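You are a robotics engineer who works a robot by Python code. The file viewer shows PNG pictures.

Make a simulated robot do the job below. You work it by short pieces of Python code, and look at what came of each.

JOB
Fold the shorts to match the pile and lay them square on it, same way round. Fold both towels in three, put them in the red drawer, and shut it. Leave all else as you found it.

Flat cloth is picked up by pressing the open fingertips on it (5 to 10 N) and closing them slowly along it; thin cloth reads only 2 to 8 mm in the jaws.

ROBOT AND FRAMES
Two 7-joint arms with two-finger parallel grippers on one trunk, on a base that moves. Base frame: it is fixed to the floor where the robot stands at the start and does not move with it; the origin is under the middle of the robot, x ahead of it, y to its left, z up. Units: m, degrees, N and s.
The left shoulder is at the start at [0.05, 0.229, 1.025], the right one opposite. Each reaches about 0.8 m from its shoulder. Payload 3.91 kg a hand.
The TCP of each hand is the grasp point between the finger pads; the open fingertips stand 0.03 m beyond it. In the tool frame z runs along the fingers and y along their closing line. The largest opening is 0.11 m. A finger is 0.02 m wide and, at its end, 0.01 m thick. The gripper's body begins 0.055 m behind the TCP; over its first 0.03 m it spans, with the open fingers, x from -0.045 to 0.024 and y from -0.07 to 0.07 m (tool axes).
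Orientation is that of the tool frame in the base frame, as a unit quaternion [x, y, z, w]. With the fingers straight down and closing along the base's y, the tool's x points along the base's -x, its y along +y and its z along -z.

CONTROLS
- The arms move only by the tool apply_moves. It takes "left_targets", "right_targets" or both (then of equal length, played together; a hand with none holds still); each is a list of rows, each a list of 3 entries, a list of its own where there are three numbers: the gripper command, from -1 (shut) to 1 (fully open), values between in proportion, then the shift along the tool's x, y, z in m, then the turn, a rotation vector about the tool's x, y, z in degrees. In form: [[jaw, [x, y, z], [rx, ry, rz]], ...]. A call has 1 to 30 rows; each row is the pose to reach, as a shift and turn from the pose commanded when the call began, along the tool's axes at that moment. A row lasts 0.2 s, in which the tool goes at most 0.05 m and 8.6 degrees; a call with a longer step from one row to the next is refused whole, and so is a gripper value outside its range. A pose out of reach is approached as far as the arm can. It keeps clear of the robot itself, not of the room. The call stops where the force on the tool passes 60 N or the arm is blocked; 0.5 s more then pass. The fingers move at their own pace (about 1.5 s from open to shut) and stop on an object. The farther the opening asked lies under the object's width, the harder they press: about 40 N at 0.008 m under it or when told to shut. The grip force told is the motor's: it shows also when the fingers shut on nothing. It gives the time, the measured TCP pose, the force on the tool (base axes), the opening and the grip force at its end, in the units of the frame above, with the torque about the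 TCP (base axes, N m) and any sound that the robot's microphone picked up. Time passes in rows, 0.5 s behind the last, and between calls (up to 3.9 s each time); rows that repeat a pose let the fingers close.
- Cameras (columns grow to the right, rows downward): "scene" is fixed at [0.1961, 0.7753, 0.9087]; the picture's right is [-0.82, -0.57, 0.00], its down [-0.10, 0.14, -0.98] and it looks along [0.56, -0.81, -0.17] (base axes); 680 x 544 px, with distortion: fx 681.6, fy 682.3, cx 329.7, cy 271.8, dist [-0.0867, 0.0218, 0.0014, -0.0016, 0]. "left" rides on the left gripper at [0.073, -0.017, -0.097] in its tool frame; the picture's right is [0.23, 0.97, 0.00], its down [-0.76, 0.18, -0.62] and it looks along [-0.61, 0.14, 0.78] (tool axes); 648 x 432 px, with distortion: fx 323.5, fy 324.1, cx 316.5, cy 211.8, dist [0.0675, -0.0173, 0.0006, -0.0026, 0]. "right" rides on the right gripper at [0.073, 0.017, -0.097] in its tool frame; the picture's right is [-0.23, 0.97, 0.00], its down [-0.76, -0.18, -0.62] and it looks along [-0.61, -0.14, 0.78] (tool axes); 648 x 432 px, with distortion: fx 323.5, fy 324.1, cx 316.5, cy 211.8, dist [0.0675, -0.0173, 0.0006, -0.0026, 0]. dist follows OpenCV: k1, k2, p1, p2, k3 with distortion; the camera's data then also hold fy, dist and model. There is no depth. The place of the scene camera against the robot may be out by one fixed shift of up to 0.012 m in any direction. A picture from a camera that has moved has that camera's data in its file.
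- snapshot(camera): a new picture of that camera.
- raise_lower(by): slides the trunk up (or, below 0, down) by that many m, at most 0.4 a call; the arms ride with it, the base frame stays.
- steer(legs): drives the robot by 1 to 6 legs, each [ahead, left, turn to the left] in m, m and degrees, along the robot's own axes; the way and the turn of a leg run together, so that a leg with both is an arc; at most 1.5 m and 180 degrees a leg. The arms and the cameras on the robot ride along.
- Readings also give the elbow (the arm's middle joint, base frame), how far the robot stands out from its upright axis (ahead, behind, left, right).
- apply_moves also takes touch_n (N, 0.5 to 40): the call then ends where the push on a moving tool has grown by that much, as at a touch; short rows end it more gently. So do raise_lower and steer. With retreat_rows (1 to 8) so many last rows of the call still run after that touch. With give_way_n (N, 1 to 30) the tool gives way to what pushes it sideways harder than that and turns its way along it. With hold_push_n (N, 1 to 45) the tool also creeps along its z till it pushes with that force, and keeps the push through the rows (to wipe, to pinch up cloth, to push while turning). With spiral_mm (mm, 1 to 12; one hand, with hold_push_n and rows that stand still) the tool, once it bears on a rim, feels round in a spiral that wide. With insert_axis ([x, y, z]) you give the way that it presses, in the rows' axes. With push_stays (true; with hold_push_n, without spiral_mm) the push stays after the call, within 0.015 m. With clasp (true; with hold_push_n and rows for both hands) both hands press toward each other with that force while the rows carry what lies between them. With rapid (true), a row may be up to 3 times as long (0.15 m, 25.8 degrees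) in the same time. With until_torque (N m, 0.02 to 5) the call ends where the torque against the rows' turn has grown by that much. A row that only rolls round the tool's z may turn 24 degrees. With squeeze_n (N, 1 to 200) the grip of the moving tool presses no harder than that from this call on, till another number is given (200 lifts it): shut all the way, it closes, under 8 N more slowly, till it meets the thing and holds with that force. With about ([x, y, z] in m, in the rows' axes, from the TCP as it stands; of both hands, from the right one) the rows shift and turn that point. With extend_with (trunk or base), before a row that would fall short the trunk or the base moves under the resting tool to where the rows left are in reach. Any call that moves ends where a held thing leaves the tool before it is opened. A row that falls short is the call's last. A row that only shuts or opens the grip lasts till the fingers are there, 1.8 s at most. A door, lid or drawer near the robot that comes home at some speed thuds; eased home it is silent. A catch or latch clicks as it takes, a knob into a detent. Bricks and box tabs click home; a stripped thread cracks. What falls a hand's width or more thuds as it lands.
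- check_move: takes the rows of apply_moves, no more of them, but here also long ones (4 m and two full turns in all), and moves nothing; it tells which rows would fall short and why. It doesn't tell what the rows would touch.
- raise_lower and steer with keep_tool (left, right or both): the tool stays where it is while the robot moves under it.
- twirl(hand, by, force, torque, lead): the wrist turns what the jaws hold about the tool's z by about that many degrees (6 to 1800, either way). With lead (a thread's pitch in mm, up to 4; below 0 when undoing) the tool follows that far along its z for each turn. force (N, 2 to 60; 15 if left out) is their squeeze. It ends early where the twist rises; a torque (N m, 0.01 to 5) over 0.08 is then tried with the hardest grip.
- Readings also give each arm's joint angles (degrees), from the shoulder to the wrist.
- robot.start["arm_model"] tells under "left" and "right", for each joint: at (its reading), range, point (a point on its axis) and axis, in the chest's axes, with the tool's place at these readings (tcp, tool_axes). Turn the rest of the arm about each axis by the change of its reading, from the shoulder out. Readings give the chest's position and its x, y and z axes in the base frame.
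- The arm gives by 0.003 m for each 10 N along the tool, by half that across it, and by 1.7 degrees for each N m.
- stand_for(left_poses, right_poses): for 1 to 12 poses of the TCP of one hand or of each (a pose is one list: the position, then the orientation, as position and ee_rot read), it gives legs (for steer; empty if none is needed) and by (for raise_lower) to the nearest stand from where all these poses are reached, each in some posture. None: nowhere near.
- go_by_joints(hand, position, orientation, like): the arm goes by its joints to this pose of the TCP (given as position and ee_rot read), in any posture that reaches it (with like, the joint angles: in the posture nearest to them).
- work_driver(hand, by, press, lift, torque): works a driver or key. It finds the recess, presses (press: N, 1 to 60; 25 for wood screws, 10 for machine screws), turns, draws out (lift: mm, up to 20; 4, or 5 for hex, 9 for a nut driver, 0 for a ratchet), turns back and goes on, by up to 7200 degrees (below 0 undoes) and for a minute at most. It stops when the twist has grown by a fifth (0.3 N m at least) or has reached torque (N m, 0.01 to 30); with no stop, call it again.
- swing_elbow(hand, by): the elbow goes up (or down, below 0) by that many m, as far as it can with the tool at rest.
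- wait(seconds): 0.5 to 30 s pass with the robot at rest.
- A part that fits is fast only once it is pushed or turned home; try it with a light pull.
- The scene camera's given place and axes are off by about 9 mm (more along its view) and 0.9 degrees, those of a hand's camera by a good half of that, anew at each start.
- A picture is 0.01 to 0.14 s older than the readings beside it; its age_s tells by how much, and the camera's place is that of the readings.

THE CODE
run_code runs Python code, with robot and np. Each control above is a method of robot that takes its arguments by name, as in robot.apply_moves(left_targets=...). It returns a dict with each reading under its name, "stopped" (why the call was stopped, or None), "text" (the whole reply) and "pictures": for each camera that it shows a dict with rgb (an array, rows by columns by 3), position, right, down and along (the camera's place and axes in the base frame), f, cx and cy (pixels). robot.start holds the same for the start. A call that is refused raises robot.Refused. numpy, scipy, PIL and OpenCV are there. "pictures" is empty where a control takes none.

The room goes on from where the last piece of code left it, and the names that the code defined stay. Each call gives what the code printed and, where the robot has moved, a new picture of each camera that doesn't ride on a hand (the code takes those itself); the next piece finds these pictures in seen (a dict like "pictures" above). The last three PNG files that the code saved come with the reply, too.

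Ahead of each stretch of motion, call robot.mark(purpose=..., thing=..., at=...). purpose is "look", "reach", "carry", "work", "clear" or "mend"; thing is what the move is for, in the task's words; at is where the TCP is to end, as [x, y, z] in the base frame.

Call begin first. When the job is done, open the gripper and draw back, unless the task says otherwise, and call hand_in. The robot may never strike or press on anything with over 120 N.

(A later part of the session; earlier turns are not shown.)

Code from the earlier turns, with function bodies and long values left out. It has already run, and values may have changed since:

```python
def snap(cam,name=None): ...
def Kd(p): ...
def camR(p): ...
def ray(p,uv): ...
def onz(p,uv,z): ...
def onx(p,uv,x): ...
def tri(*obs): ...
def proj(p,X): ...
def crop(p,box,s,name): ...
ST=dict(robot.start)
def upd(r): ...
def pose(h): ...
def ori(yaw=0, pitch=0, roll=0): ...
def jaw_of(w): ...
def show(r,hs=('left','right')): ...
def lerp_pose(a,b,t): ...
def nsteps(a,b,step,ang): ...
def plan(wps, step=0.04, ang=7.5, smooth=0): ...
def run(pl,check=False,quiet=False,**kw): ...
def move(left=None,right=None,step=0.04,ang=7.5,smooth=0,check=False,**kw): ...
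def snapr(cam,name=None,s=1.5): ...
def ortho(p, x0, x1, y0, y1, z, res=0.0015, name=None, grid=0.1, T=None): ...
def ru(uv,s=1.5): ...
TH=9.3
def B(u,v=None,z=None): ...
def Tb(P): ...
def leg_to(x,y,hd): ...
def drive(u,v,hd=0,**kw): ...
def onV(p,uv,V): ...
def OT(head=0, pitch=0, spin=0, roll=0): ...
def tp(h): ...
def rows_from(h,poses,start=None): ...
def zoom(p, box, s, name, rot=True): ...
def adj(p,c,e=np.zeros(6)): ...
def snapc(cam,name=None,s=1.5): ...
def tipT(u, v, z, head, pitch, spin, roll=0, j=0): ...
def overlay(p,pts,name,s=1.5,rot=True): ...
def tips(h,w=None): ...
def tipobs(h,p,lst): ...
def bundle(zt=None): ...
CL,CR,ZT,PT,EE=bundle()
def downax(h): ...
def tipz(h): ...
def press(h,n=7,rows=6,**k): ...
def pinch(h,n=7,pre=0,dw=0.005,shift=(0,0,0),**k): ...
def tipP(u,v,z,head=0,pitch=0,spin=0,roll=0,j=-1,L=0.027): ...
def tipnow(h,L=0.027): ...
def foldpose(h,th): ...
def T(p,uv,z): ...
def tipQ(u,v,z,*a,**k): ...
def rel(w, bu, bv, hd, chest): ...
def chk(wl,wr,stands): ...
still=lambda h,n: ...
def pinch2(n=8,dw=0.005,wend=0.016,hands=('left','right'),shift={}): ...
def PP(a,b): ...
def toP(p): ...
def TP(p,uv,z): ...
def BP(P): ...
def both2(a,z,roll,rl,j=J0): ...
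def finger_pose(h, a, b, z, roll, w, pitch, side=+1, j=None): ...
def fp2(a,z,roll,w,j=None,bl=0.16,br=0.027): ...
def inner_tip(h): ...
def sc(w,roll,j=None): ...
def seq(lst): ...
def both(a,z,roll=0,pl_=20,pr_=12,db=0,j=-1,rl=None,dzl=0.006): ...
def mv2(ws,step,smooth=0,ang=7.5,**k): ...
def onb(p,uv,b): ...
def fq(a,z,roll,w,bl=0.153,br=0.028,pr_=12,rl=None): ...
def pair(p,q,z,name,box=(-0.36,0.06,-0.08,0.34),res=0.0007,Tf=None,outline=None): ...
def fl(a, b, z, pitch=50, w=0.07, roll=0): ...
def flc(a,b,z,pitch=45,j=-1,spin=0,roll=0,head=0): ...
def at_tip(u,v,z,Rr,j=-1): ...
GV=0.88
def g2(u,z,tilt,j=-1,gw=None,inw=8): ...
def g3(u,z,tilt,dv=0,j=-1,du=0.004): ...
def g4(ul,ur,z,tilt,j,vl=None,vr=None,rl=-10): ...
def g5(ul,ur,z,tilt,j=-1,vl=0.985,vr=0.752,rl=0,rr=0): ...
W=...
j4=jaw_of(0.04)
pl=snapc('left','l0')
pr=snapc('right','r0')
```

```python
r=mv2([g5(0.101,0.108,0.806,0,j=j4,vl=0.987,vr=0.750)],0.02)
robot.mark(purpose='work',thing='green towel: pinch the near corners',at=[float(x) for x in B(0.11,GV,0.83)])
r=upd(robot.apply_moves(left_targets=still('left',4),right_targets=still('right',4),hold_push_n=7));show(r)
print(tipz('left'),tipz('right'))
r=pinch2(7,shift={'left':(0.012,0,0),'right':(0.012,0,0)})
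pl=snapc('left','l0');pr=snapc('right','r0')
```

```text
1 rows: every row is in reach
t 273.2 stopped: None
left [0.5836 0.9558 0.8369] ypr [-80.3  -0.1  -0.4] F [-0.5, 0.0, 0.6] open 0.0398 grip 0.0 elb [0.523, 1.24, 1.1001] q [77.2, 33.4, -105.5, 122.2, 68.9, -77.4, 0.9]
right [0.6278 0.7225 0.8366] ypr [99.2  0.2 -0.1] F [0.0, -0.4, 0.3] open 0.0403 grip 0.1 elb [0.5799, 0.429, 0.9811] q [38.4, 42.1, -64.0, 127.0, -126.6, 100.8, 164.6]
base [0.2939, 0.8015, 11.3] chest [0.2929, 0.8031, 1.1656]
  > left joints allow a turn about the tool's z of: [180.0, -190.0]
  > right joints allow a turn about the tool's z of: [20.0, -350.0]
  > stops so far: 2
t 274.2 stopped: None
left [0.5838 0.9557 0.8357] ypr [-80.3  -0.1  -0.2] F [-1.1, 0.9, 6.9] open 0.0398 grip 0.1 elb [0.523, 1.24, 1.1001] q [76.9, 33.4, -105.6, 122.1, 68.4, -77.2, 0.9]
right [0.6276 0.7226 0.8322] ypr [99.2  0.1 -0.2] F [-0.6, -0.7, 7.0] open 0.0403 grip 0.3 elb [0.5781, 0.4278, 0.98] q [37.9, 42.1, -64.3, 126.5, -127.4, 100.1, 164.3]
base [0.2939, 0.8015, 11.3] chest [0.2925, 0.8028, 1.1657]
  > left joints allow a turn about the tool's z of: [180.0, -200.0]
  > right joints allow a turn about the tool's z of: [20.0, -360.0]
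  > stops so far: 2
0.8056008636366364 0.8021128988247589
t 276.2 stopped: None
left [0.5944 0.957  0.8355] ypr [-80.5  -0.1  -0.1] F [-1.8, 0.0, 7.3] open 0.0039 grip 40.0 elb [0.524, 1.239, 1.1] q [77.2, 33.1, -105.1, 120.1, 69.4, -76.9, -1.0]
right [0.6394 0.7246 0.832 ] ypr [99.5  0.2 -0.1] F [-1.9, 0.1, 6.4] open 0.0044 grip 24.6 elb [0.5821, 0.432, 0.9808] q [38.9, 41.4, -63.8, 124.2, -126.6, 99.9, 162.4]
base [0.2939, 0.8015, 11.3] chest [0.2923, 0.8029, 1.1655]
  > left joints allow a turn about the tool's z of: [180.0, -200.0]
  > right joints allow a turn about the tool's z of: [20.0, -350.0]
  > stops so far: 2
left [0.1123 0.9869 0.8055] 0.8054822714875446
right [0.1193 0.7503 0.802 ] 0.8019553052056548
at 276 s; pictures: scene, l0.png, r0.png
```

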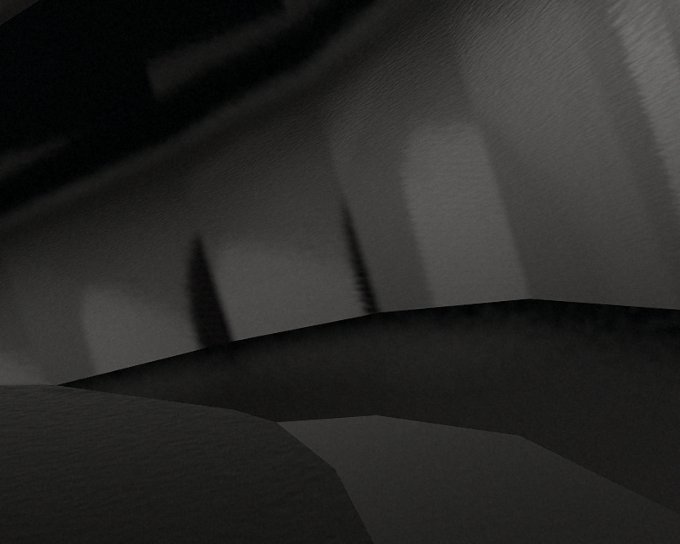

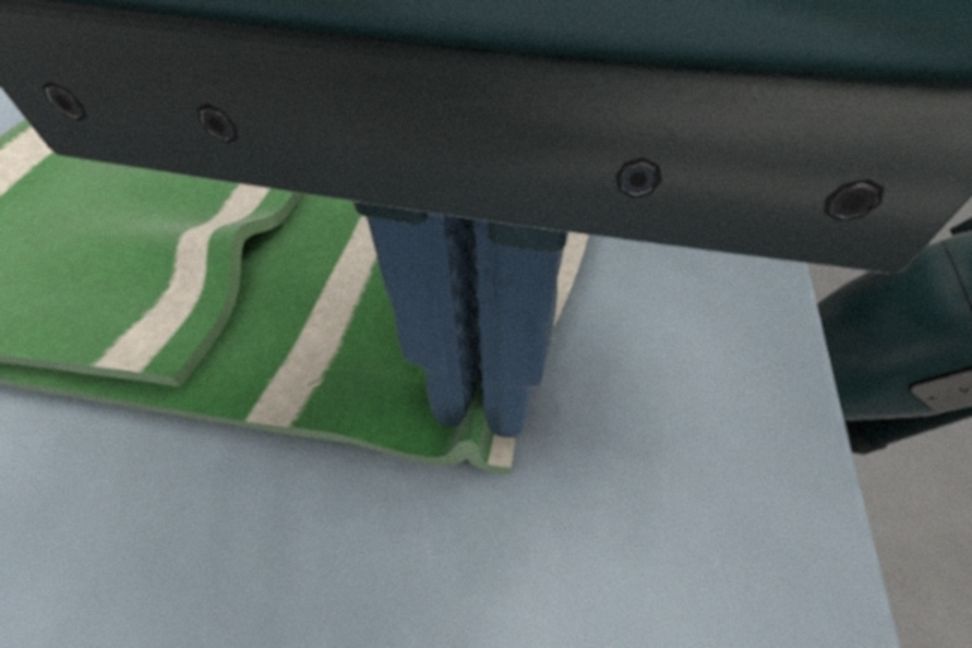

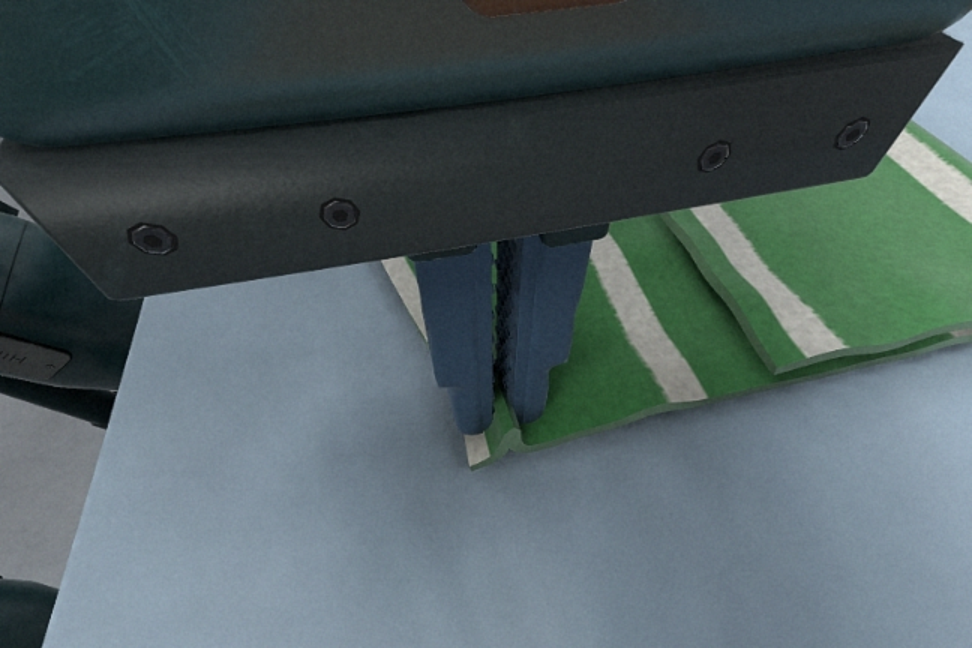

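```python
robot.mark(purpose='work',thing='green towel: fold the last third over',at=[float(x) for x in B(0.29,GV,0.85)])
ws=[g5(0.135,0.141,0.835,0,vl=0.988,vr=0.751),g5(0.195,0.198,0.885,-8,vl=0.989,vr=0.754),g5(0.225,0.226,0.88,-15,vl=0.99,vr=0.755),g5(0.275,0.272,0.84,-28,vl=0.991,vr=0.757)]
r=mv2(ws,0.018,0)
pl=snapc('left','l0');pr=snapc('right','r0')
pair(pl,pr,ZT+0.008,'both',box=(0.1,0.45,0.68,1.08),res=0.0007,Tf=B)
```

```text
14 rows: every row is in reach
t 279.5 stopped: None
left [0.7686 0.9905 0.8635] ypr [-80.7   0.1 -28. ] F [-0.3, -0.1, -0.4] open 0.0036 grip 40.5 elb [0.589, 1.122, 1.1009] q [78.2, 8.5, -95.3, 46.4, 103.0, -99.5, -53.8]
right [0.8035 0.7586 0.8633] ypr [99.5 -0.1 27.8] F [-0.3, -0.1, 0.2] open 0.0039 grip 39.9 elb [0.6829, 0.5608, 1.0731] q [71.2, 19.5, -80.5, 57.8, -88.7, 104.7, 131.0]
base [0.2939, 0.8015, 11.3] chest [0.2931, 0.803, 1.1657]
  > left joints allow a turn about the tool's z of: [110.0, -230.0]
  > right joints allow a turn about the tool's z of: [40.0, -300.0]
  > stops so far: 2
at 280 s; pictures: scene, l0.png, r0.png, both.png
```

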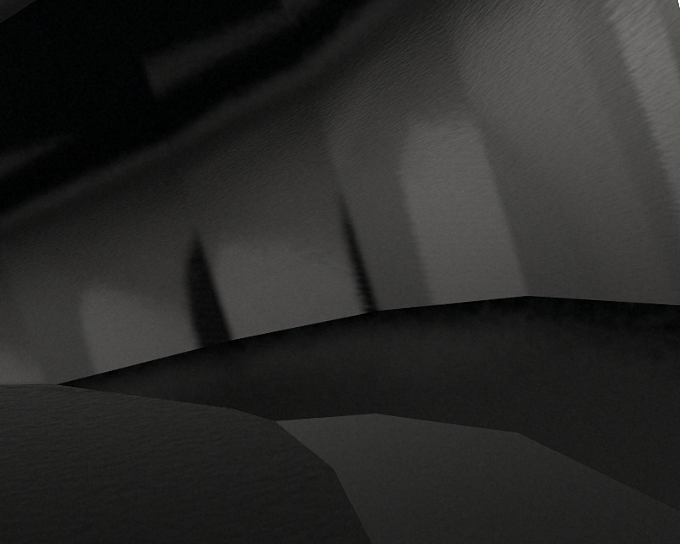

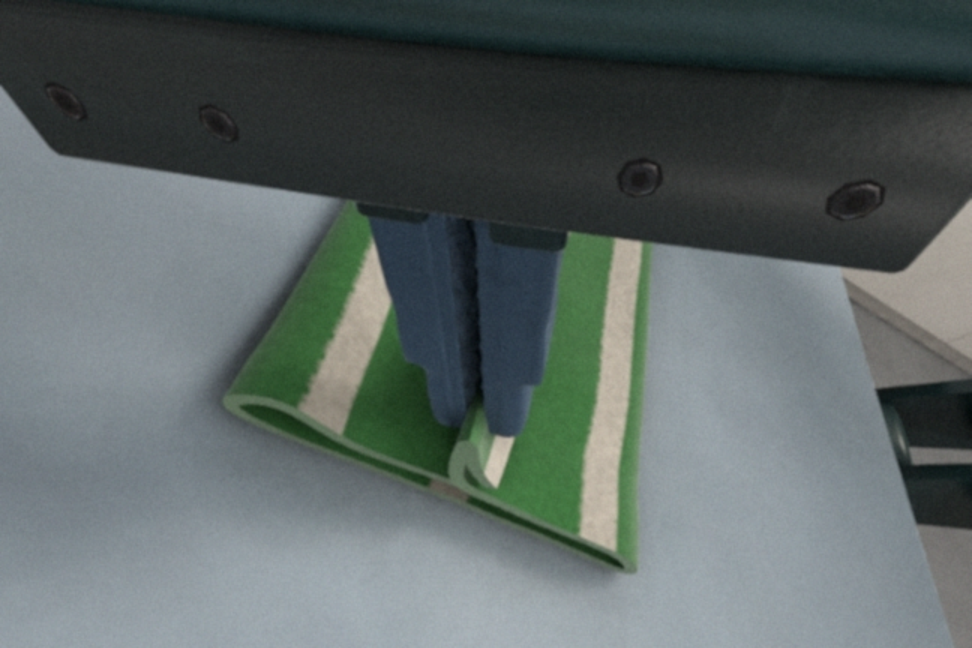

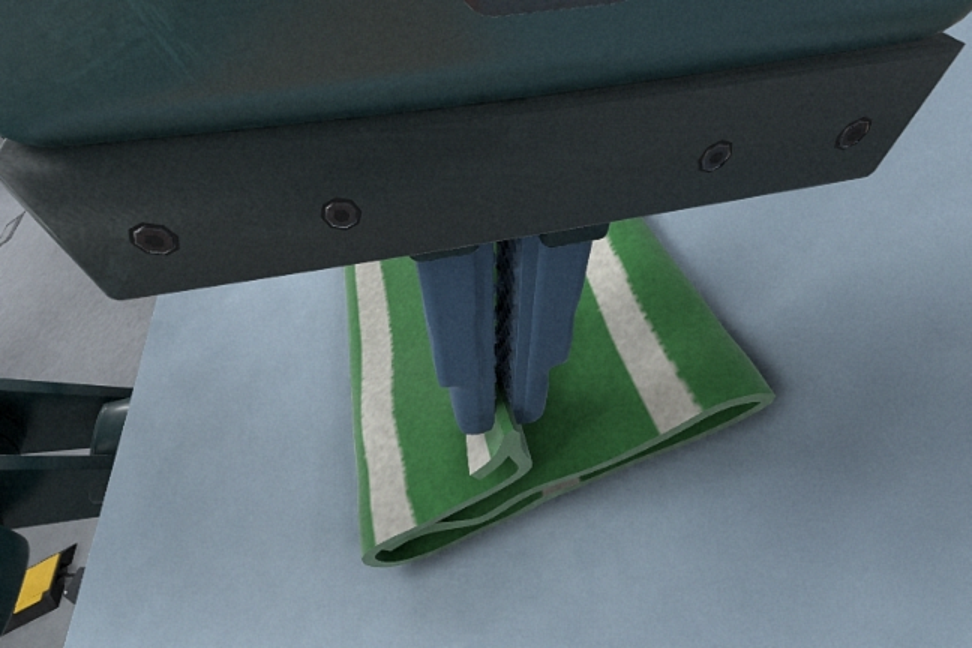

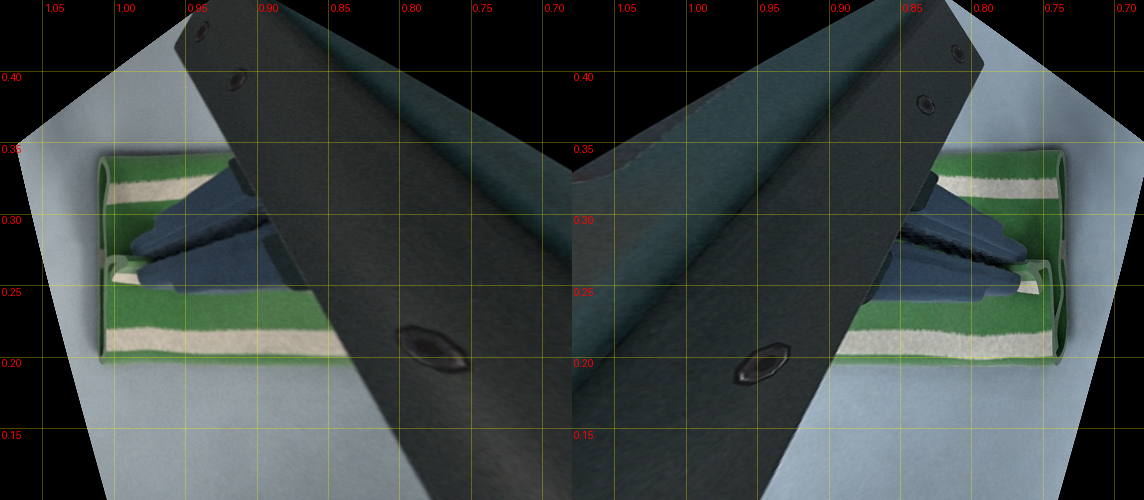

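```python
r=mv2([g5(0.289,0.287,0.826,-30,vl=0.992,vr=0.756)],0.012,0)
robot.mark(purpose='clear',thing='green towel',at=[float(x) for x in B(0.33,GV,0.90)])
j2=jaw_of(0.022)
wa=g5(0.294,0.292,0.827,-30,j=j2,vl=0.992,vr=0.756)
r=run({'left':[wa[0]]*3,'right':[wa[1]]*3})
ws=[g5(0.325,0.323,0.83,-24,j=j2,vl=0.992,vr=0.756),g5(0.345,0.343,0.845,-18,j=j2,vl=0.992,vr=0.756),g5(0.33,0.33,0.90,-8,j=j2,vl=0.992,vr=0.756)]
r=mv2(ws,0.018,0)
pl=snapc('left','l0');pr=snapc('right','r0')
pair(pl,pr,ZT+0.012,'both',box=(0.1,0.45,0.68,1.08),res=0.0007,Tf=B)
```

```text
2 rows: every row is in reach
t 281.4 stopped: None
left [0.7832 0.9926 0.8519] ypr [-80.7  -0.2 -29.8] F [-0.5, 0.1, -0.1] open 0.0036 grip 40.0 elb [0.5961, 1.083, 1.0919] q [76.7, 1.1, -95.9, 30.6, 102.3, -102.0, -61.9]
right [0.8191 0.7599 0.8525] ypr [98.9 -0.4 30.1] F [-0.5, -0.3, 0.3] open 0.0039 grip 40.0 elb [0.6839, 0.59, 1.0722] q [71.6, 14.2, -81.4, 45.6, -89.0, 105.7, 124.8]
base [0.2939, 0.8015, 11.3] chest [0.2931, 0.803, 1.1657]
  > left joints allow a turn about the tool's z of: [110.0, -230.0]
  > right joints allow a turn about the tool's z of: [40.0, -290.0]
  > stops so far: 2
t 282.0 stopped: None
left [0.7869 0.9946 0.853 ] ypr [-80.6  -0.  -30.3] F [-0.5, 0.1, -0.3] open 0.0216 grip 0.0 elb [0.5969, 1.073, 1.092] q [76.7, -0.8, -95.9, 26.1, 102.1, -103.0, -64.5]
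right [0.8239 0.7608 0.852 ] ypr [99.4  0.  30.4] F [-0.2, 0.2, 0.3] open 0.0218 grip 0.1 elb [0.6841, 0.5972, 1.0729] q [71.9, 12.9, -81.5, 42.6, -89.1, 105.9, 122.5]
base [0.2939, 0.8015, 11.3] chest [0.2933, 0.8031, 1.1657]
  > left joints allow a turn about the tool's z of: [100.0, -240.0]
  > right joints allow a turn about the tool's z of: [50.0, -290.0]
  > stops so far: 2
8 rows: every row is in reach
t 284.3 stopped: None
left [0.8129 0.9976 0.9294] ypr [-81.   0.  -8.] F [-0.2, 0.1, -0.4] open 0.0216 grip 0.1 elb [0.584, 1.1569, 1.1529] q [87.9, 15.0, -96.2, 61.4, 97.0, -88.8, -46.2]
right [0.8503 0.7636 0.9306] ypr [99.2  0.4  7.7] F [0.0, -0.1, 0.1] open 0.0218 grip 0.1 elb [0.688, 0.531, 1.1139] q [78.9, 25.4, -79.8, 70.4, -95.4, 96.7, 136.5]
base [0.2939, 0.8015, 11.3] chest [0.2935, 0.8029, 1.166]
  > left joints allow a turn about the tool's z of: [120.0, -220.0]
  > right joints allow a turn about the tool's z of: [30.0, -300.0]
  > stops so far: 2
at 284 s; pictures: scene, l0.png, r0.png, both.png
```

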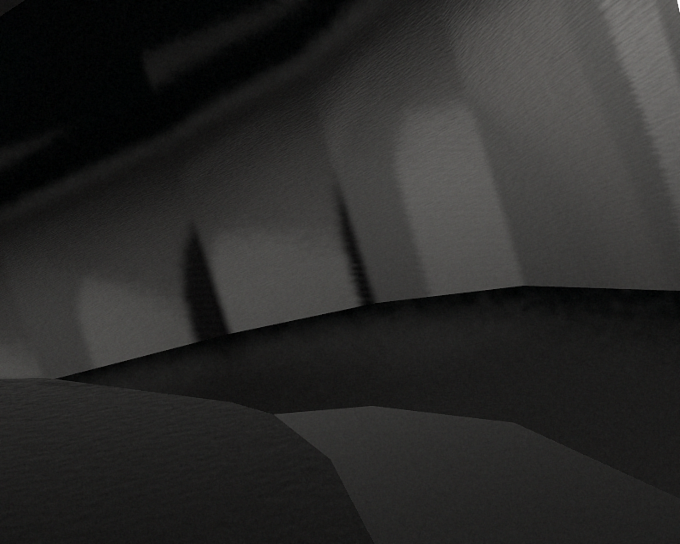

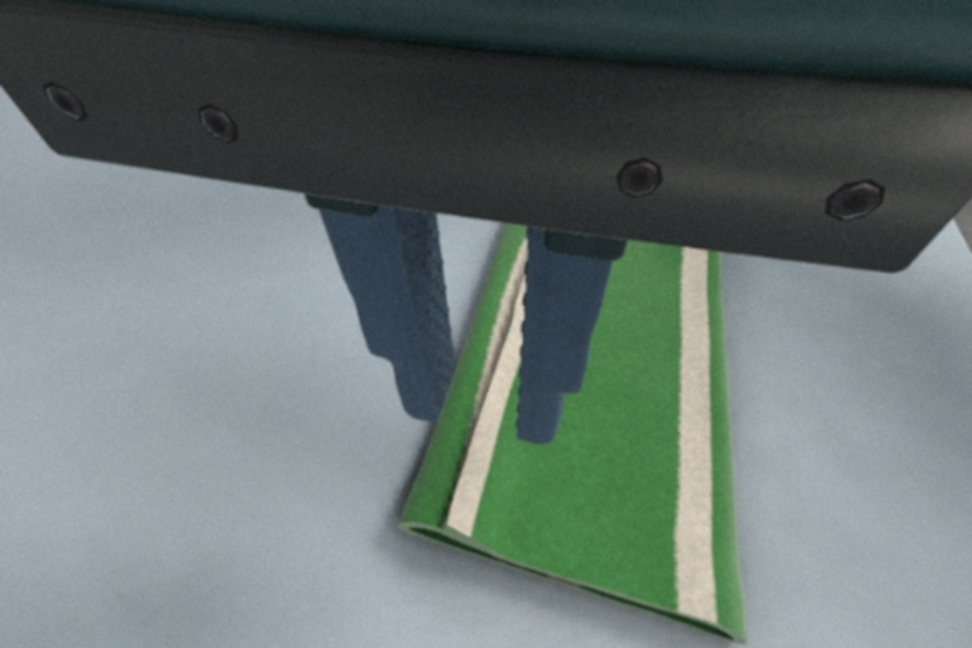

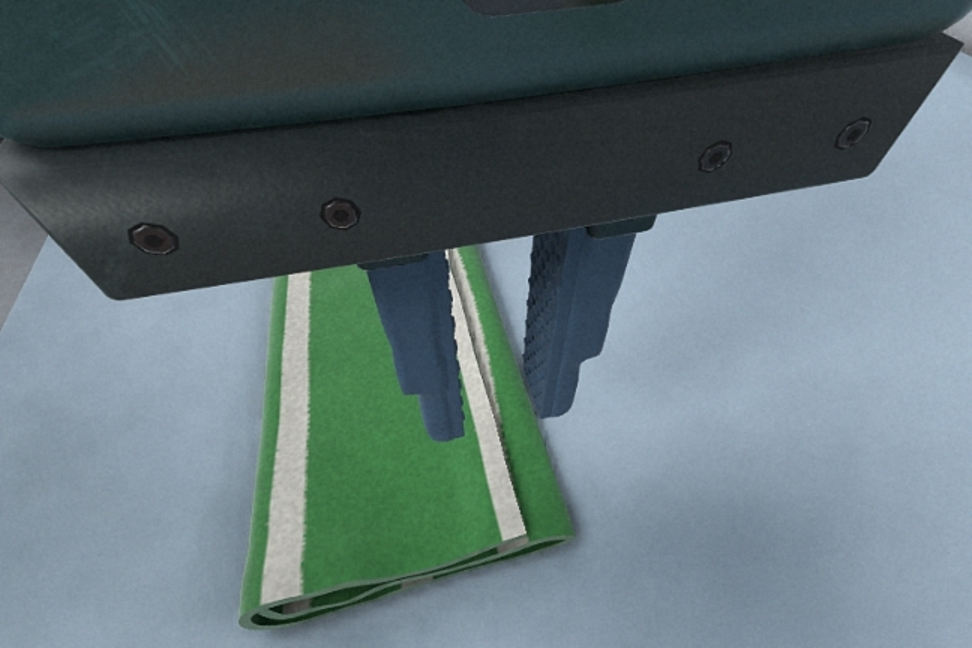

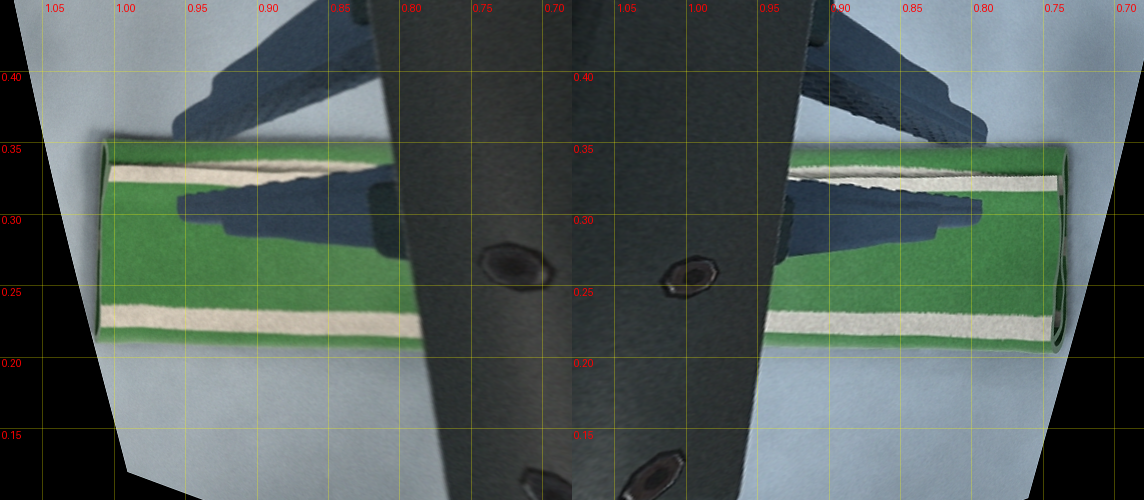

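```python
import time
def o2(v,z,roll,j=-1,un=0.064,uf=0.301,pn=15,pf=22,far='left',dv=0,sp=-180):
    a=tipT(uf,v-dv,z,0,pf,sp,roll,j=j);b=tipT(un,v+dv,z,0,pn,sp,roll,j=j)
    return (a,b) if far=='left' else (b,a)
def okk(W,s):
    a={'left_targets':rows_from('left',[rel(w[0],*s) for w in W]),'right_targets':rows_from('right',[rel(w[1],*s) for w in W])}
    try: return robot.check_move(**a)['text']
    except robot.Refused as e: return 'refused '+str(e)
WA=[o2(0.48,0.86,0),o2(0.48,0.80,0),o2(0.37,0.89,8),o2(0.277,0.82,20),o2(0.23,0.84,12)]
WB=[o2(0.115,0.86,0),o2(0.115,0.80,0),o2(0.225,0.89,-8),o2(0.32,0.825,-20),o2(0.37,0.845,-12)]
t0=time.time()
for s in [(-0.33,0.45,-25,1.166),(-0.33,0.55,-30,1.166),(-0.31,0.55,-40,1.166),(-0.31,0.62,-40,1.166),(-0.33,0.5,-15,1.166)]:
    print('A',s,okk(WA,s)[:330])
for s in [(-0.33,0.35,-25,1.166),(-0.33,0.45,-30,1.166),(-0.31,0.45,-40,1.166),(-0.31,0.52,-40,1.166),(-0.33,0.35,-15,1.166)]:
    print('B',s,okk(WB,s)[:330])
print(time.time()-t0)
```

```text
A (-0.33, 0.45, -25, 1.166) left hand would fall short: row 4, 5 (row 4: the arm is stretched; short by 0.013 m and 1.0 degrees; no clear posture reaches the last pose from here; it does with the base 0.1 m ahead and 0.0 to the left; it does with the tool turned by [-2.0, -27.0, -12.0] degrees about the base axes; with extend_with the robot looks for a pla
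A (-0.33, 0.55, -30, 1.166) left hand would fall short: row 4, 5 (row 4: the arm is stretched; short by 0.067 m and 7.0 degrees; no clear posture reaches the last pose from here; it does with the base 0.2 m ahead and 0.0 to the left; with extend_with the robot looks for a place from which the rows are in reach)
A (-0.31, 0.55, -40, 1.166) left hand would fall short: row 4, 5 (row 4: the arm is stretched; short by 0.014 m and 1.0 degrees; no clear posture reaches the last pose from here; it does with the base 0.1 m ahead and 0.0 to the left; it does with the tool turned by [5.0, -27.0, -12.0] degrees about the base axes; with extend_with the robot looks for a plac
A (-0.31, 0.62, -40, 1.166) left hand would fall short: row 4, 5 (row 4: the arm is stretched; short by 0.067 m and 7.0 degrees; no clear posture reaches the last pose from here; it does with the base 0.2 m ahead and 0.0 to the left; with extend_with the robot looks for a place from which the rows are in reach)
A (-0.33, 0.5, -15, 1.166) left hand would fall short: row 4, 5 (row 4: joint 2 at its end (1 is at the shoulder); short by 0.093 m and 10.0 degrees; no clear posture reaches the last pose from here; it does with the base 0.2 m ahead and 0.0 to the left; with extend_with the robot looks for a place from which the rows are in reach)
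B (-0.33, 0.35, -25, 1.166) left hand would fall short: row 2 (row 2: the arm is stretched; short by 0.006 m and 0.0 degrees; another posture of the arm reaches the last pose; with extend_with the robot looks for a place from which the rows are in reach)
B (-0.33, 0.45, -30, 1.166) left hand would fall short: row 1, 2, 3 (row 1: the arm is stretched; short by 0.081 m and 27.0 degrees; another posture of the arm reaches the last pose; with extend_with the robot looks for a place from which the rows are in reach)
B (-0.31, 0.45, -40, 1.166) left hand would fall short: row 2 (row 2: joint 4 at its end (1 is at the shoulder); short by 0.01 m and 0.0 degrees; another posture of the arm reaches the last pose; with extend_with the robot looks for a place from which the rows are in reach)
B (-0.31, 0.52, -40, 1.166) left hand would fall short: row 1, 2, 3 (row 1: the arm is stretched; short by 0.087 m and 26.0 degrees; another posture of the arm reaches the last pose; with extend_with the robot looks for a place from which the rows are in reach)
B (-0.33, 0.35, -15, 1.166) left hand would fall short: row 1, 2, 3 (row 1: joint 2 at its end (1 is at the shoulder); short by 0.063 m and 24.0 degrees; another posture of the arm reaches the last pose; with extend_with the robot looks for a place from which the rows are in reach)
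3.8599047660827637
at 284 s; pictures: scene
```

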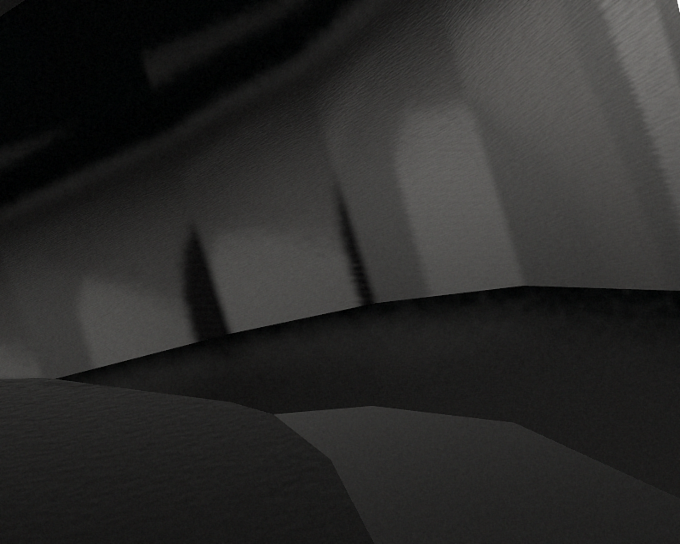

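```python
import re
def brief(t):
    if 'every row' in t: return 'OK'
    return ' | '.join('%s r%s %s %s'%(m[0][0],m[1],m[2][:22],m[3]) for m in re.findall(r'(left|right) hand would fall short: row ([\d, ]+) \(row \d+: ([^;]*); short by ([\d.]+)',t)) or t[:150]
def paths(pn,pf,ra=20,rb=20):
    k=dict(pn=pn,pf=pf)
    WA=[o2(0.48,0.90,0,**k),o2(0.48,0.80,0,**k),o2(0.37,0.89,8,**k),o2(0.277,0.82,ra,**k),o2(0.24,0.84,ra*0.5,**k)]
    WB=[o2(0.2,0.89,0,**k),o2(0.115,0.80,0,**k),o2(0.225,0.89,-8,**k),o2(0.32,0.825,-rb,**k),o2(0.36,0.845,-rb*0.5,**k)]
    return WA,WB
for pn,pf in((15,28),(20,33)):
  WA,WB=paths(pn,pf)
  for s in [(-0.32,0.40,-20,1.166),(-0.32,0.40,-30,1.166),(-0.32,0.45,-30,1.166),(-0.31,0.45,-40,1.166),(-0.31,0.50,-40,1.166),(-0.30,0.55,-50,1.166),(-0.35,0.42,-30,1.166)]:
    print(pn,pf,s,'A:',brief(okk(WA,s)),'  AB:',brief(okk(WA+WB,s)))
```

```text
15 28 (-0.32, 0.4, -20, 1.166) A: OK   AB: l r7 joint 2 at its end (1  0.057
15 28 (-0.32, 0.4, -30, 1.166) A: r r1, 2 joint 2 at its end (1  0.04   AB: r r1, 2 joint 2 at its end (1  0.04
15 28 (-0.32, 0.45, -30, 1.166) A: OK   AB: l r7 the arm is stretched 0.056
15 28 (-0.31, 0.45, -40, 1.166) A: r r1, 2 joint 2 at its end (1  0.04   AB: r r1, 2 joint 2 at its end (1  0.04
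15 28 (-0.31, 0.5, -40, 1.166) A: OK   AB: l r7 the arm is stretched 0.047
15 28 (-0.3, 0.55, -50, 1.166) A: OK   AB: l r7 the arm is stretched 0.042
15 28 (-0.35, 0.42, -30, 1.166) A: r r1, 2 joint 2 at its end (1  0.031   AB: l r7 the arm is stretched 0.05 | r r1, 2 joint 2 at its end (1  0.031
20 33 (-0.32, 0.4, -20, 1.166) A: OK   AB: l r7 joint 2 at its end (1  0.045
20 33 (-0.32, 0.4, -30, 1.166) A: r r1, 2 joint 2 at its end (1  0.034   AB: r r1, 2 joint 2 at its end (1  0.034
20 33 (-0.32, 0.45, -30, 1.166) A: OK   AB: l r7 the arm is stretched 0.044
20 33 (-0.31, 0.45, -40, 1.166) A: r r1, 2 joint 2 at its end (1  0.031   AB: r r1, 2 joint 2 at its end (1  0.031
20 33 (-0.31, 0.5, -40, 1.166) A: OK   AB: l r7 the arm is stretched 0.038
20 33 (-0.3, 0.55, -50, 1.166) A: OK   AB: l r7 the arm is stretched 0.034
20 33 (-0.35, 0.42, -30, 1.166) A: r r1, 2 joint 2 at its end (1  0.021   AB: l r7 the arm is stretched 0.037 | r r1, 2 joint 2 at its end (1  0.021
at 284 s; pictures: scene
```

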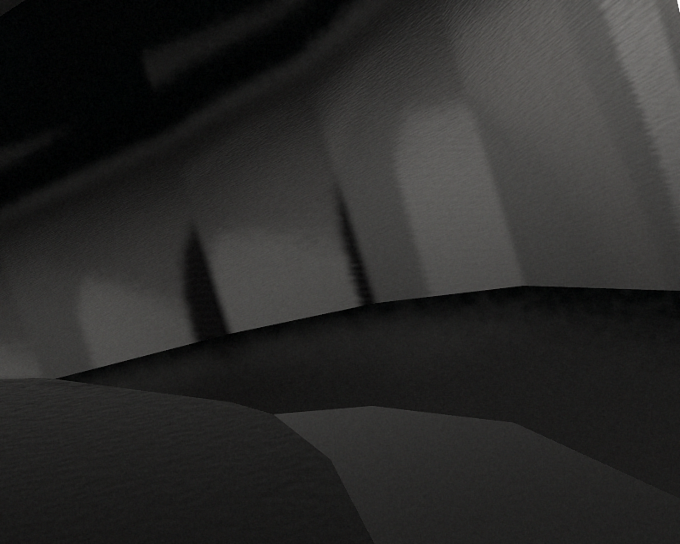

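```python
def legs_via(pts):
    x,y,h=ST['robot x, y, heading'];sv=list(ST['robot x, y, heading']);out=[]
    for u,v,hd in pts:
        P=B(u,v,0);out.append(leg_to(P[0],P[1],TH+hd));ST['robot x, y, heading']=[P[0],P[1],TH+hd]
    ST['robot x, y, heading']=sv;return out
def drivev(pts,**kw):
    r=upd(robot.steer(legs=legs_via(pts),**kw));show(r);print('base in table frame',Tb(list(r['robot x, y, heading'][:2])+[0]),r['robot x, y, heading'][2]-TH);return r
print(legs_via([(-0.305,0.72,-10),(-0.32,0.455,-30)]))
```

```text
[[-0.08429618475014243, -0.1685077038795998, -12.0], [0.07692992414540434, -0.25544374976620676, -20.0]]
at 284 s; pictures: none, as the robot has not moved
```

```python
robot.mark(purpose='reach',thing='orange towel: left corners',at=[float(x) for x in B(0.18,0.48,0.9)])
drivev([(-0.305,0.72,-10),(-0.32,0.455,-30)])
print(tipnow('left'),tipnow('right'))
pl=snapc('left','l0');pr=snapc('right','r0')
pair(pl,pr,ZT+0.004,'both',box=(-0.02,0.40,0.0,0.6),res=0.001,Tf=B)
```

```text
t 289.1 stopped: None
left [0.7977 0.2561 0.9295] ypr [-112.9    0.1   -8. ] F [-0.1, 0.4, -0.4] open 0.0216 grip 0.1 elb [0.6869, 0.5119, 1.1531] q [87.9, 14.9, -96.2, 61.3, 97.1, -88.9, -46.3]
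right [0.7056 0.0382 0.9306] ypr [67.4  0.4  7.9] F [-0.3, -0.1, 0.2] open 0.0218 grip 0.0 elb [0.446, -0.074, 1.114] q [78.9, 25.3, -79.8, 70.2, -95.3, 96.8, 136.4]
base [0.2492, 0.3655, -20.4] chest [0.2534, 0.3651, 1.1662]
  > stops so far: 2
base in table frame [-0.3239  0.4589  0.    ] -29.7
[0.1965 0.2643 0.9028] [0.0706 0.0642 0.9039]
at 289 s; pictures: scene, l0.png, r0.png, both.png
```

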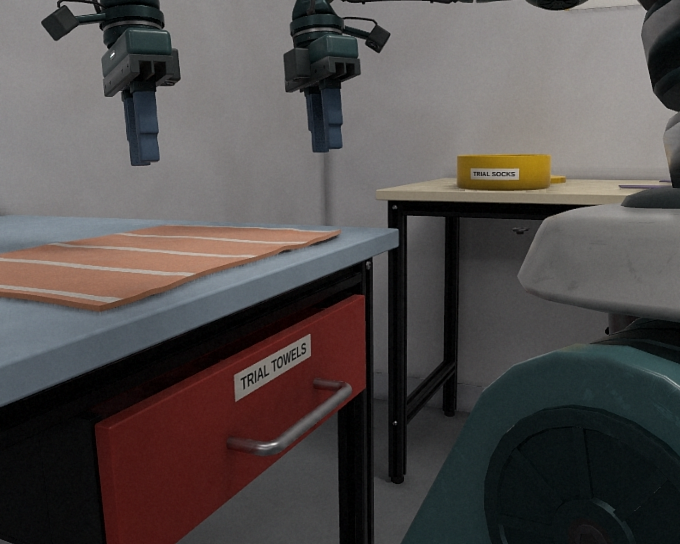

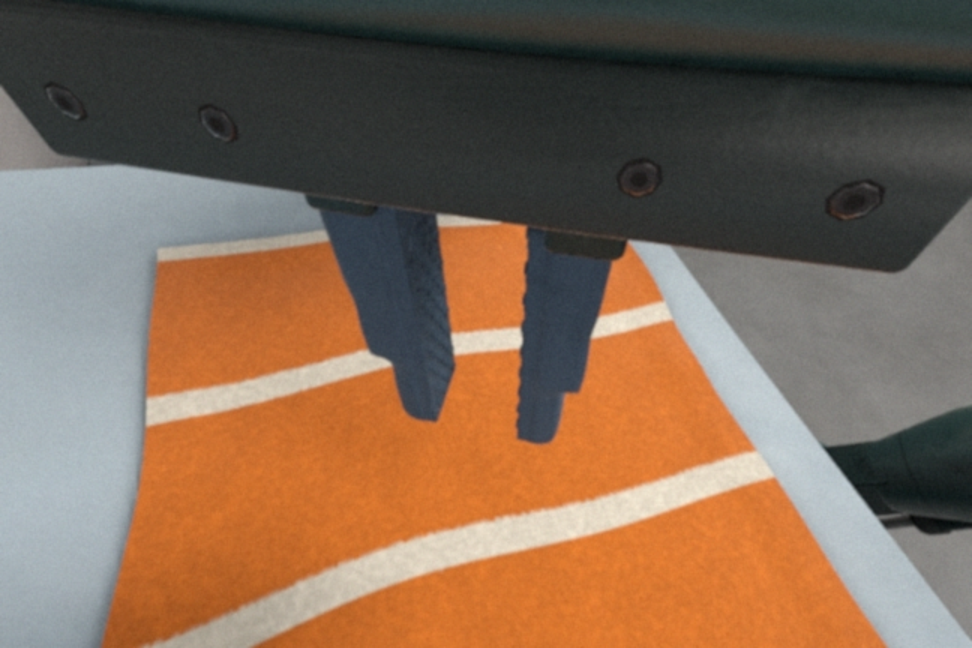

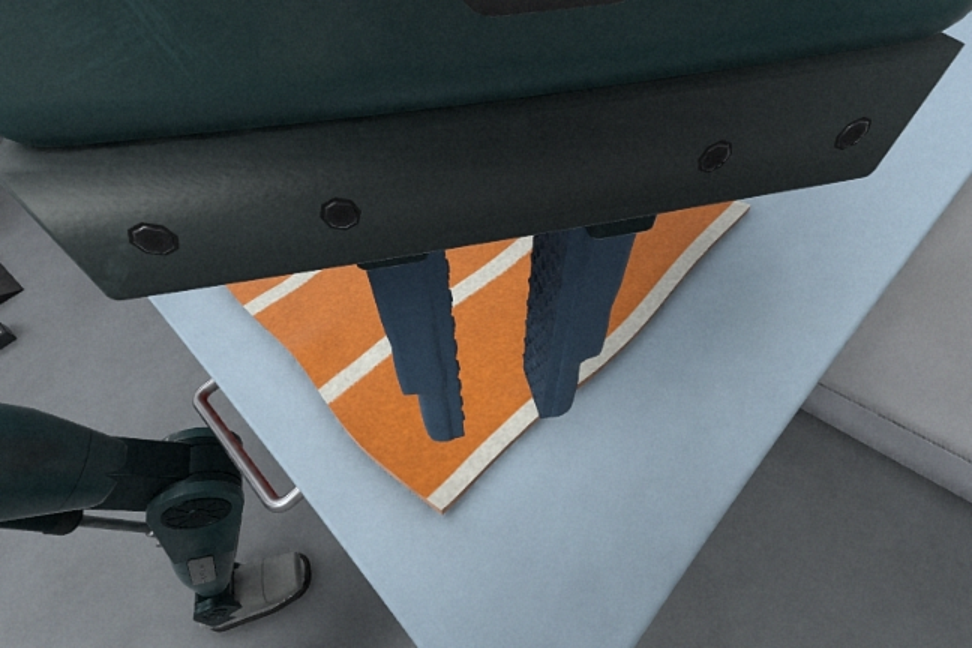

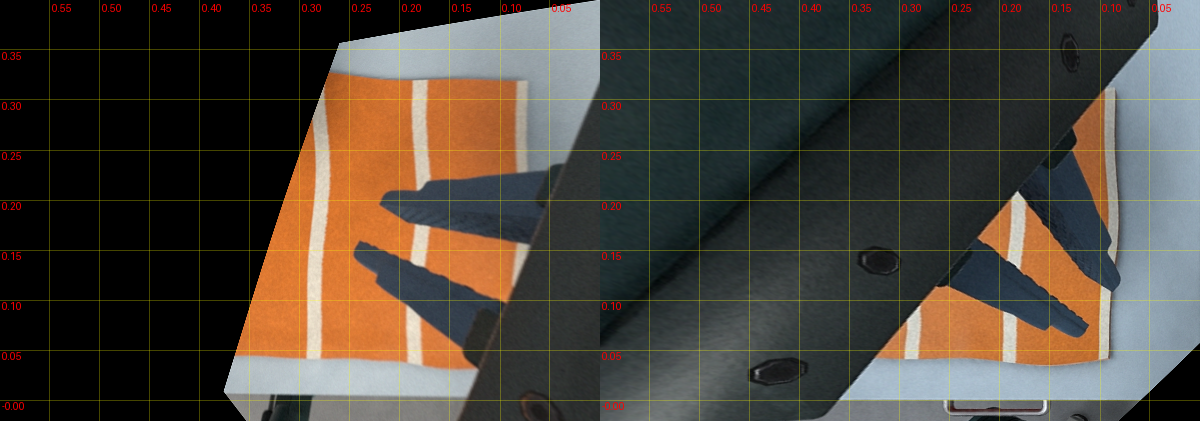

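```python
j4=jaw_of(0.04)
PN,PF=18,28
def o3(vf,vn,z,roll,j=-1,uf=0.297,un=0.06,pn=None,pf=None,zn=None):
    return tipT(uf,vf,z,0,PF if pf is None else pf,-180,roll,j=j),tipT(un,vn,zn or z,0,PN if pn is None else pn,-180,roll,j=j)
w1=o3(0.476,0.482,0.85,0,j4)
mid=(tipT(0.27,0.42,0.90,0,18,-165,0,j=j4),tipT(0.065,0.33,0.91,0,10,-220,0,j=j4))
r=mv2([mid,w1],0.035,1)
pl=snapc('left','l0');pr=snapc('right','r0')
pair(pl,pr,ZT+0.004,'both',box=(-0.02,0.40,0.25,0.6),res=0.0007,Tf=B)
```

```text
18 rows: every row is in reach
t 293.2 stopped: None
left [0.8527 0.482  0.8804] ypr [-170.8  -27.9    0. ] F [-0.2, 0.0, -0.3] open 0.0398 grip 0.1 elb [0.6468, 0.721, 1.1601] q [90.4, 54.8, -112.4, 102.6, 55.0, -65.6, -89.4]
right [0.6238 0.4503 0.8808] ypr [-170.4  -18.     0.2] F [-0.7, -0.3, 1.2] open 0.0398 grip 0.0 elb [0.524, 0.147, 1.1029] q [77.9, -19.0, -100.5, 85.6, -118.9, 79.1, 79.0]
base [0.2492, 0.3653, -20.4] chest [0.2535, 0.3648, 1.1665]
  > left joints allow a turn about the tool's z of: [90.0, -320.0]
  > right joints allow a turn about the tool's z of: [110.0, -250.0]
  > stops so far: 2
at 293 s; pictures: scene, l0.png, r0.png, both.png
```

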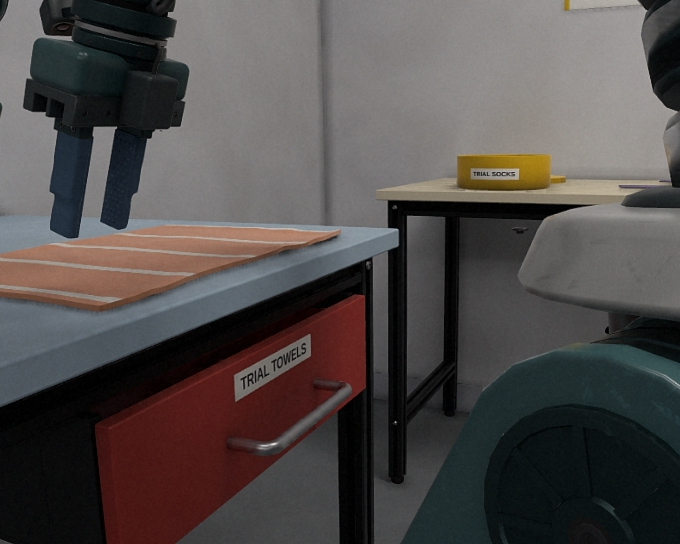

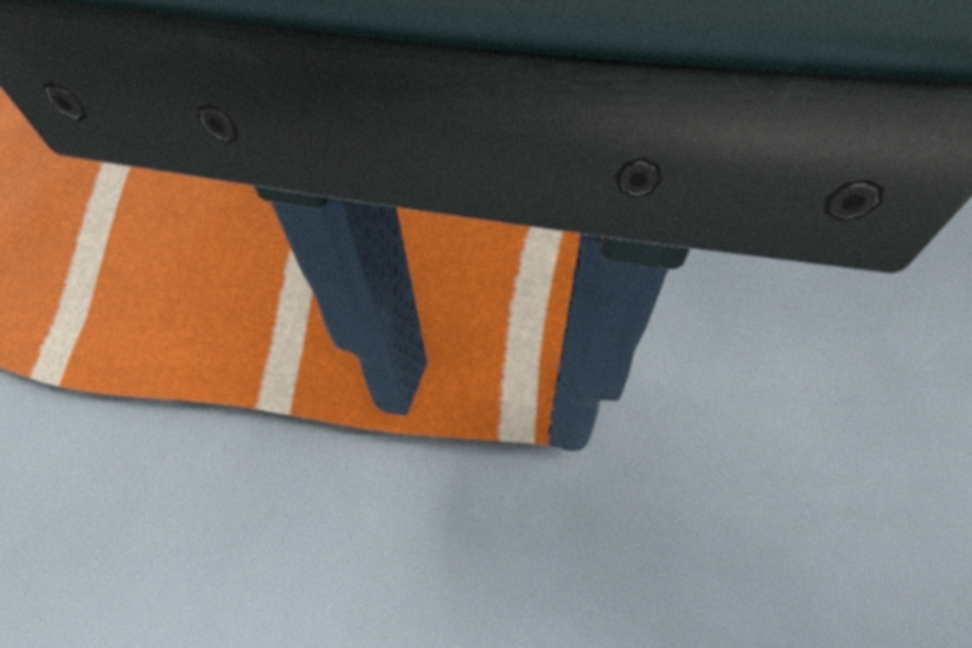

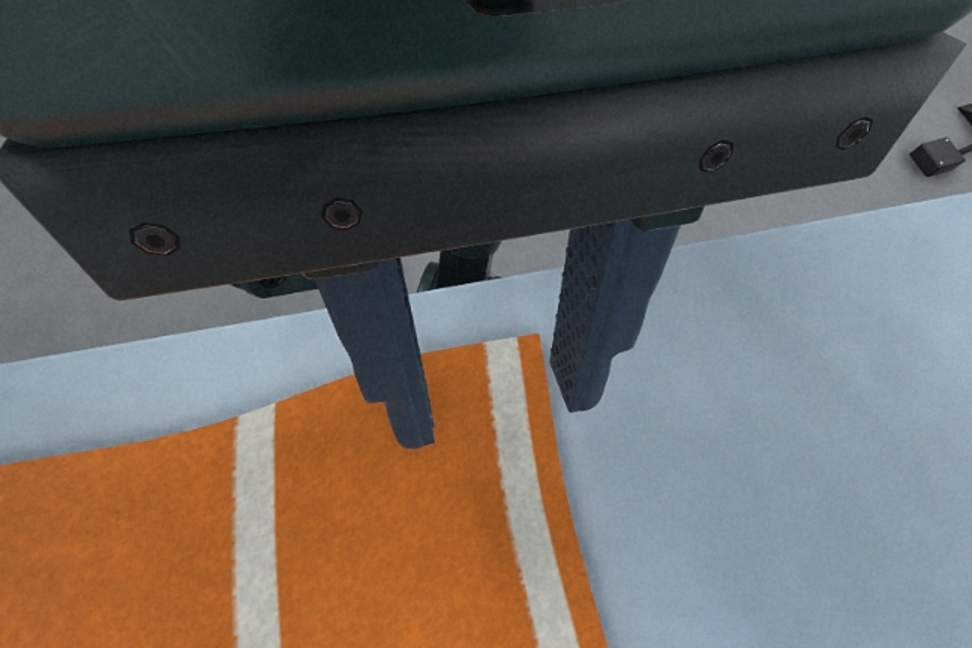

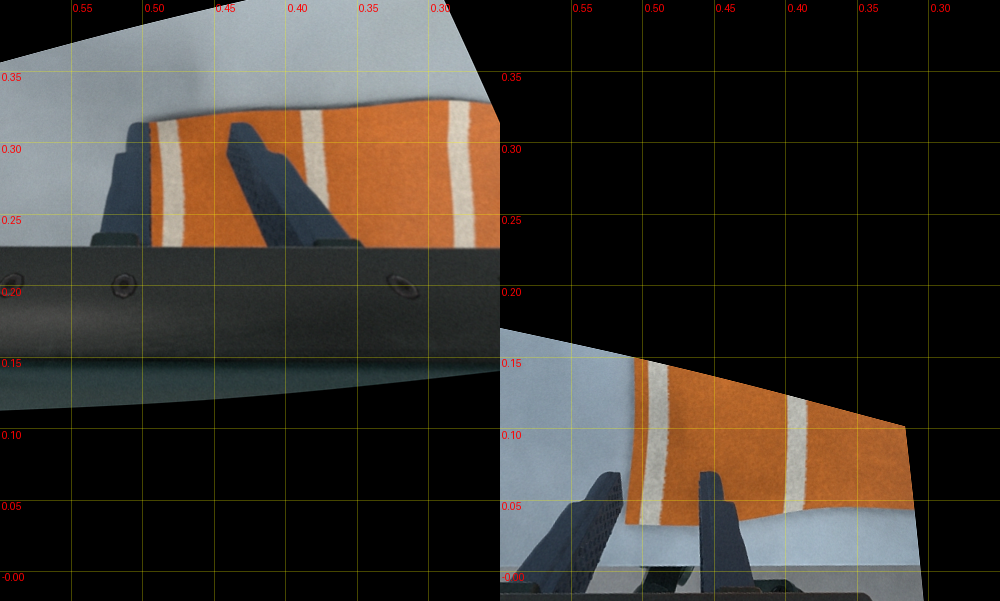

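```python
r=mv2([o3(0.474,0.480,0.807,0,j4,uf=0.292,un=0.048,zn=0.803)],0.02)
robot.mark(purpose='work',thing='orange towel: pinch the left corners',at=[float(x) for x in B(0.17,0.467,0.83)])
r=upd(robot.apply_moves(left_targets=still('left',5),right_targets=still('right',5),hold_push_n=7));show(r)
print(tipz('left'),tipz('right'))
if min(r['left_contact_force'][2],r['right_contact_force'][2])>4:
    r=pinch2(7,shift={'left':(0,-0.012,0),'right':(0,-0.012,0)})
pl=snapc('left','l0');pr=snapc('right','r0')
```

```text
3 rows: every row is in reach
t 294.2 stopped: None
left [0.8489 0.4786 0.8387] ypr [-170.5  -28.     0.1] F [-0.2, 0.4, 0.5] open 0.0398 grip 0.2 elb [0.653, 0.7101, 1.1411] q [85.1, 52.3, -113.3, 99.6, 50.4, -62.3, -85.7]
right [0.6124 0.4465 0.8344] ypr [-171.   -18.    -0.2] F [0.2, -0.6, 1.7] open 0.0398 grip 0.0 elb [0.518, 0.145, 1.0791] q [73.3, -18.3, -105.7, 85.1, -123.2, 75.3, 81.7]
base [0.2492, 0.3653, -20.4] chest [0.2533, 0.365, 1.1666]
  > left joints allow a turn about the tool's z of: [100.0, -320.0]
  > right joints allow a turn about the tool's z of: [120.0, -260.0]
  > stops so far: 2
t 295.5 stopped: None
left [0.8499 0.4784 0.8372] ypr [-170.5  -28.     0.2] F [-2.7, 0.7, 7.9] open 0.0398 grip 0.0 elb [0.653, 0.7088, 1.1399] q [84.8, 52.1, -113.2, 99.1, 50.3, -61.8, -85.8]
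right [0.6126 0.4468 0.8334] ypr [-171.   -18.    -0.3] F [0.1, 0.1, 6.5] open 0.0398 grip 0.1 elb [0.518, 0.1451, 1.0781] q [73.2, -18.3, -105.8, 84.8, -123.4, 75.0, 81.5]
base [0.2492, 0.3653, -20.4] chest [0.2526, 0.3649, 1.1666]
  > left joints allow a turn about the tool's z of: [100.0, -320.0]
  > right joints allow a turn about the tool's z of: [120.0, -260.0]
  > stops so far: 2
0.8059398412231698 0.8016751227599132
t 297.3 stopped: None
left [0.8522 0.4673 0.8371] ypr [-170.8  -28.4   -0.3] F [-1.6, 1.1, 6.2] open 0.0062 grip 21.6 elb [0.658, 0.6991, 1.138] q [84.5, 50.1, -112.8, 98.0, 50.3, -62.8, -85.2]
right [0.6152 0.436  0.8329] ypr [-170.8  -18.2   -0.4] F [0.9, 1.3, 6.7] open 0.0047 grip 16.5 elb [0.5179, 0.1338, 1.0791] q [73.6, -16.4, -105.8, 86.4, -123.5, 74.5, 80.9]
base [0.2492, 0.3653, -20.4] chest [0.2527, 0.365, 1.1665]
  > left joints allow a turn about the tool's z of: [100.0, -320.0]
  > right joints allow a turn about the tool's z of: [120.0, -260.0]
  > stops so far: 2
left [0.3019 0.462  0.8107] 0.8059381762504253
right [0.058  0.4695 0.8044] 0.801263256669678
at 297 s; pictures: scene, l0.png, r0.png
```

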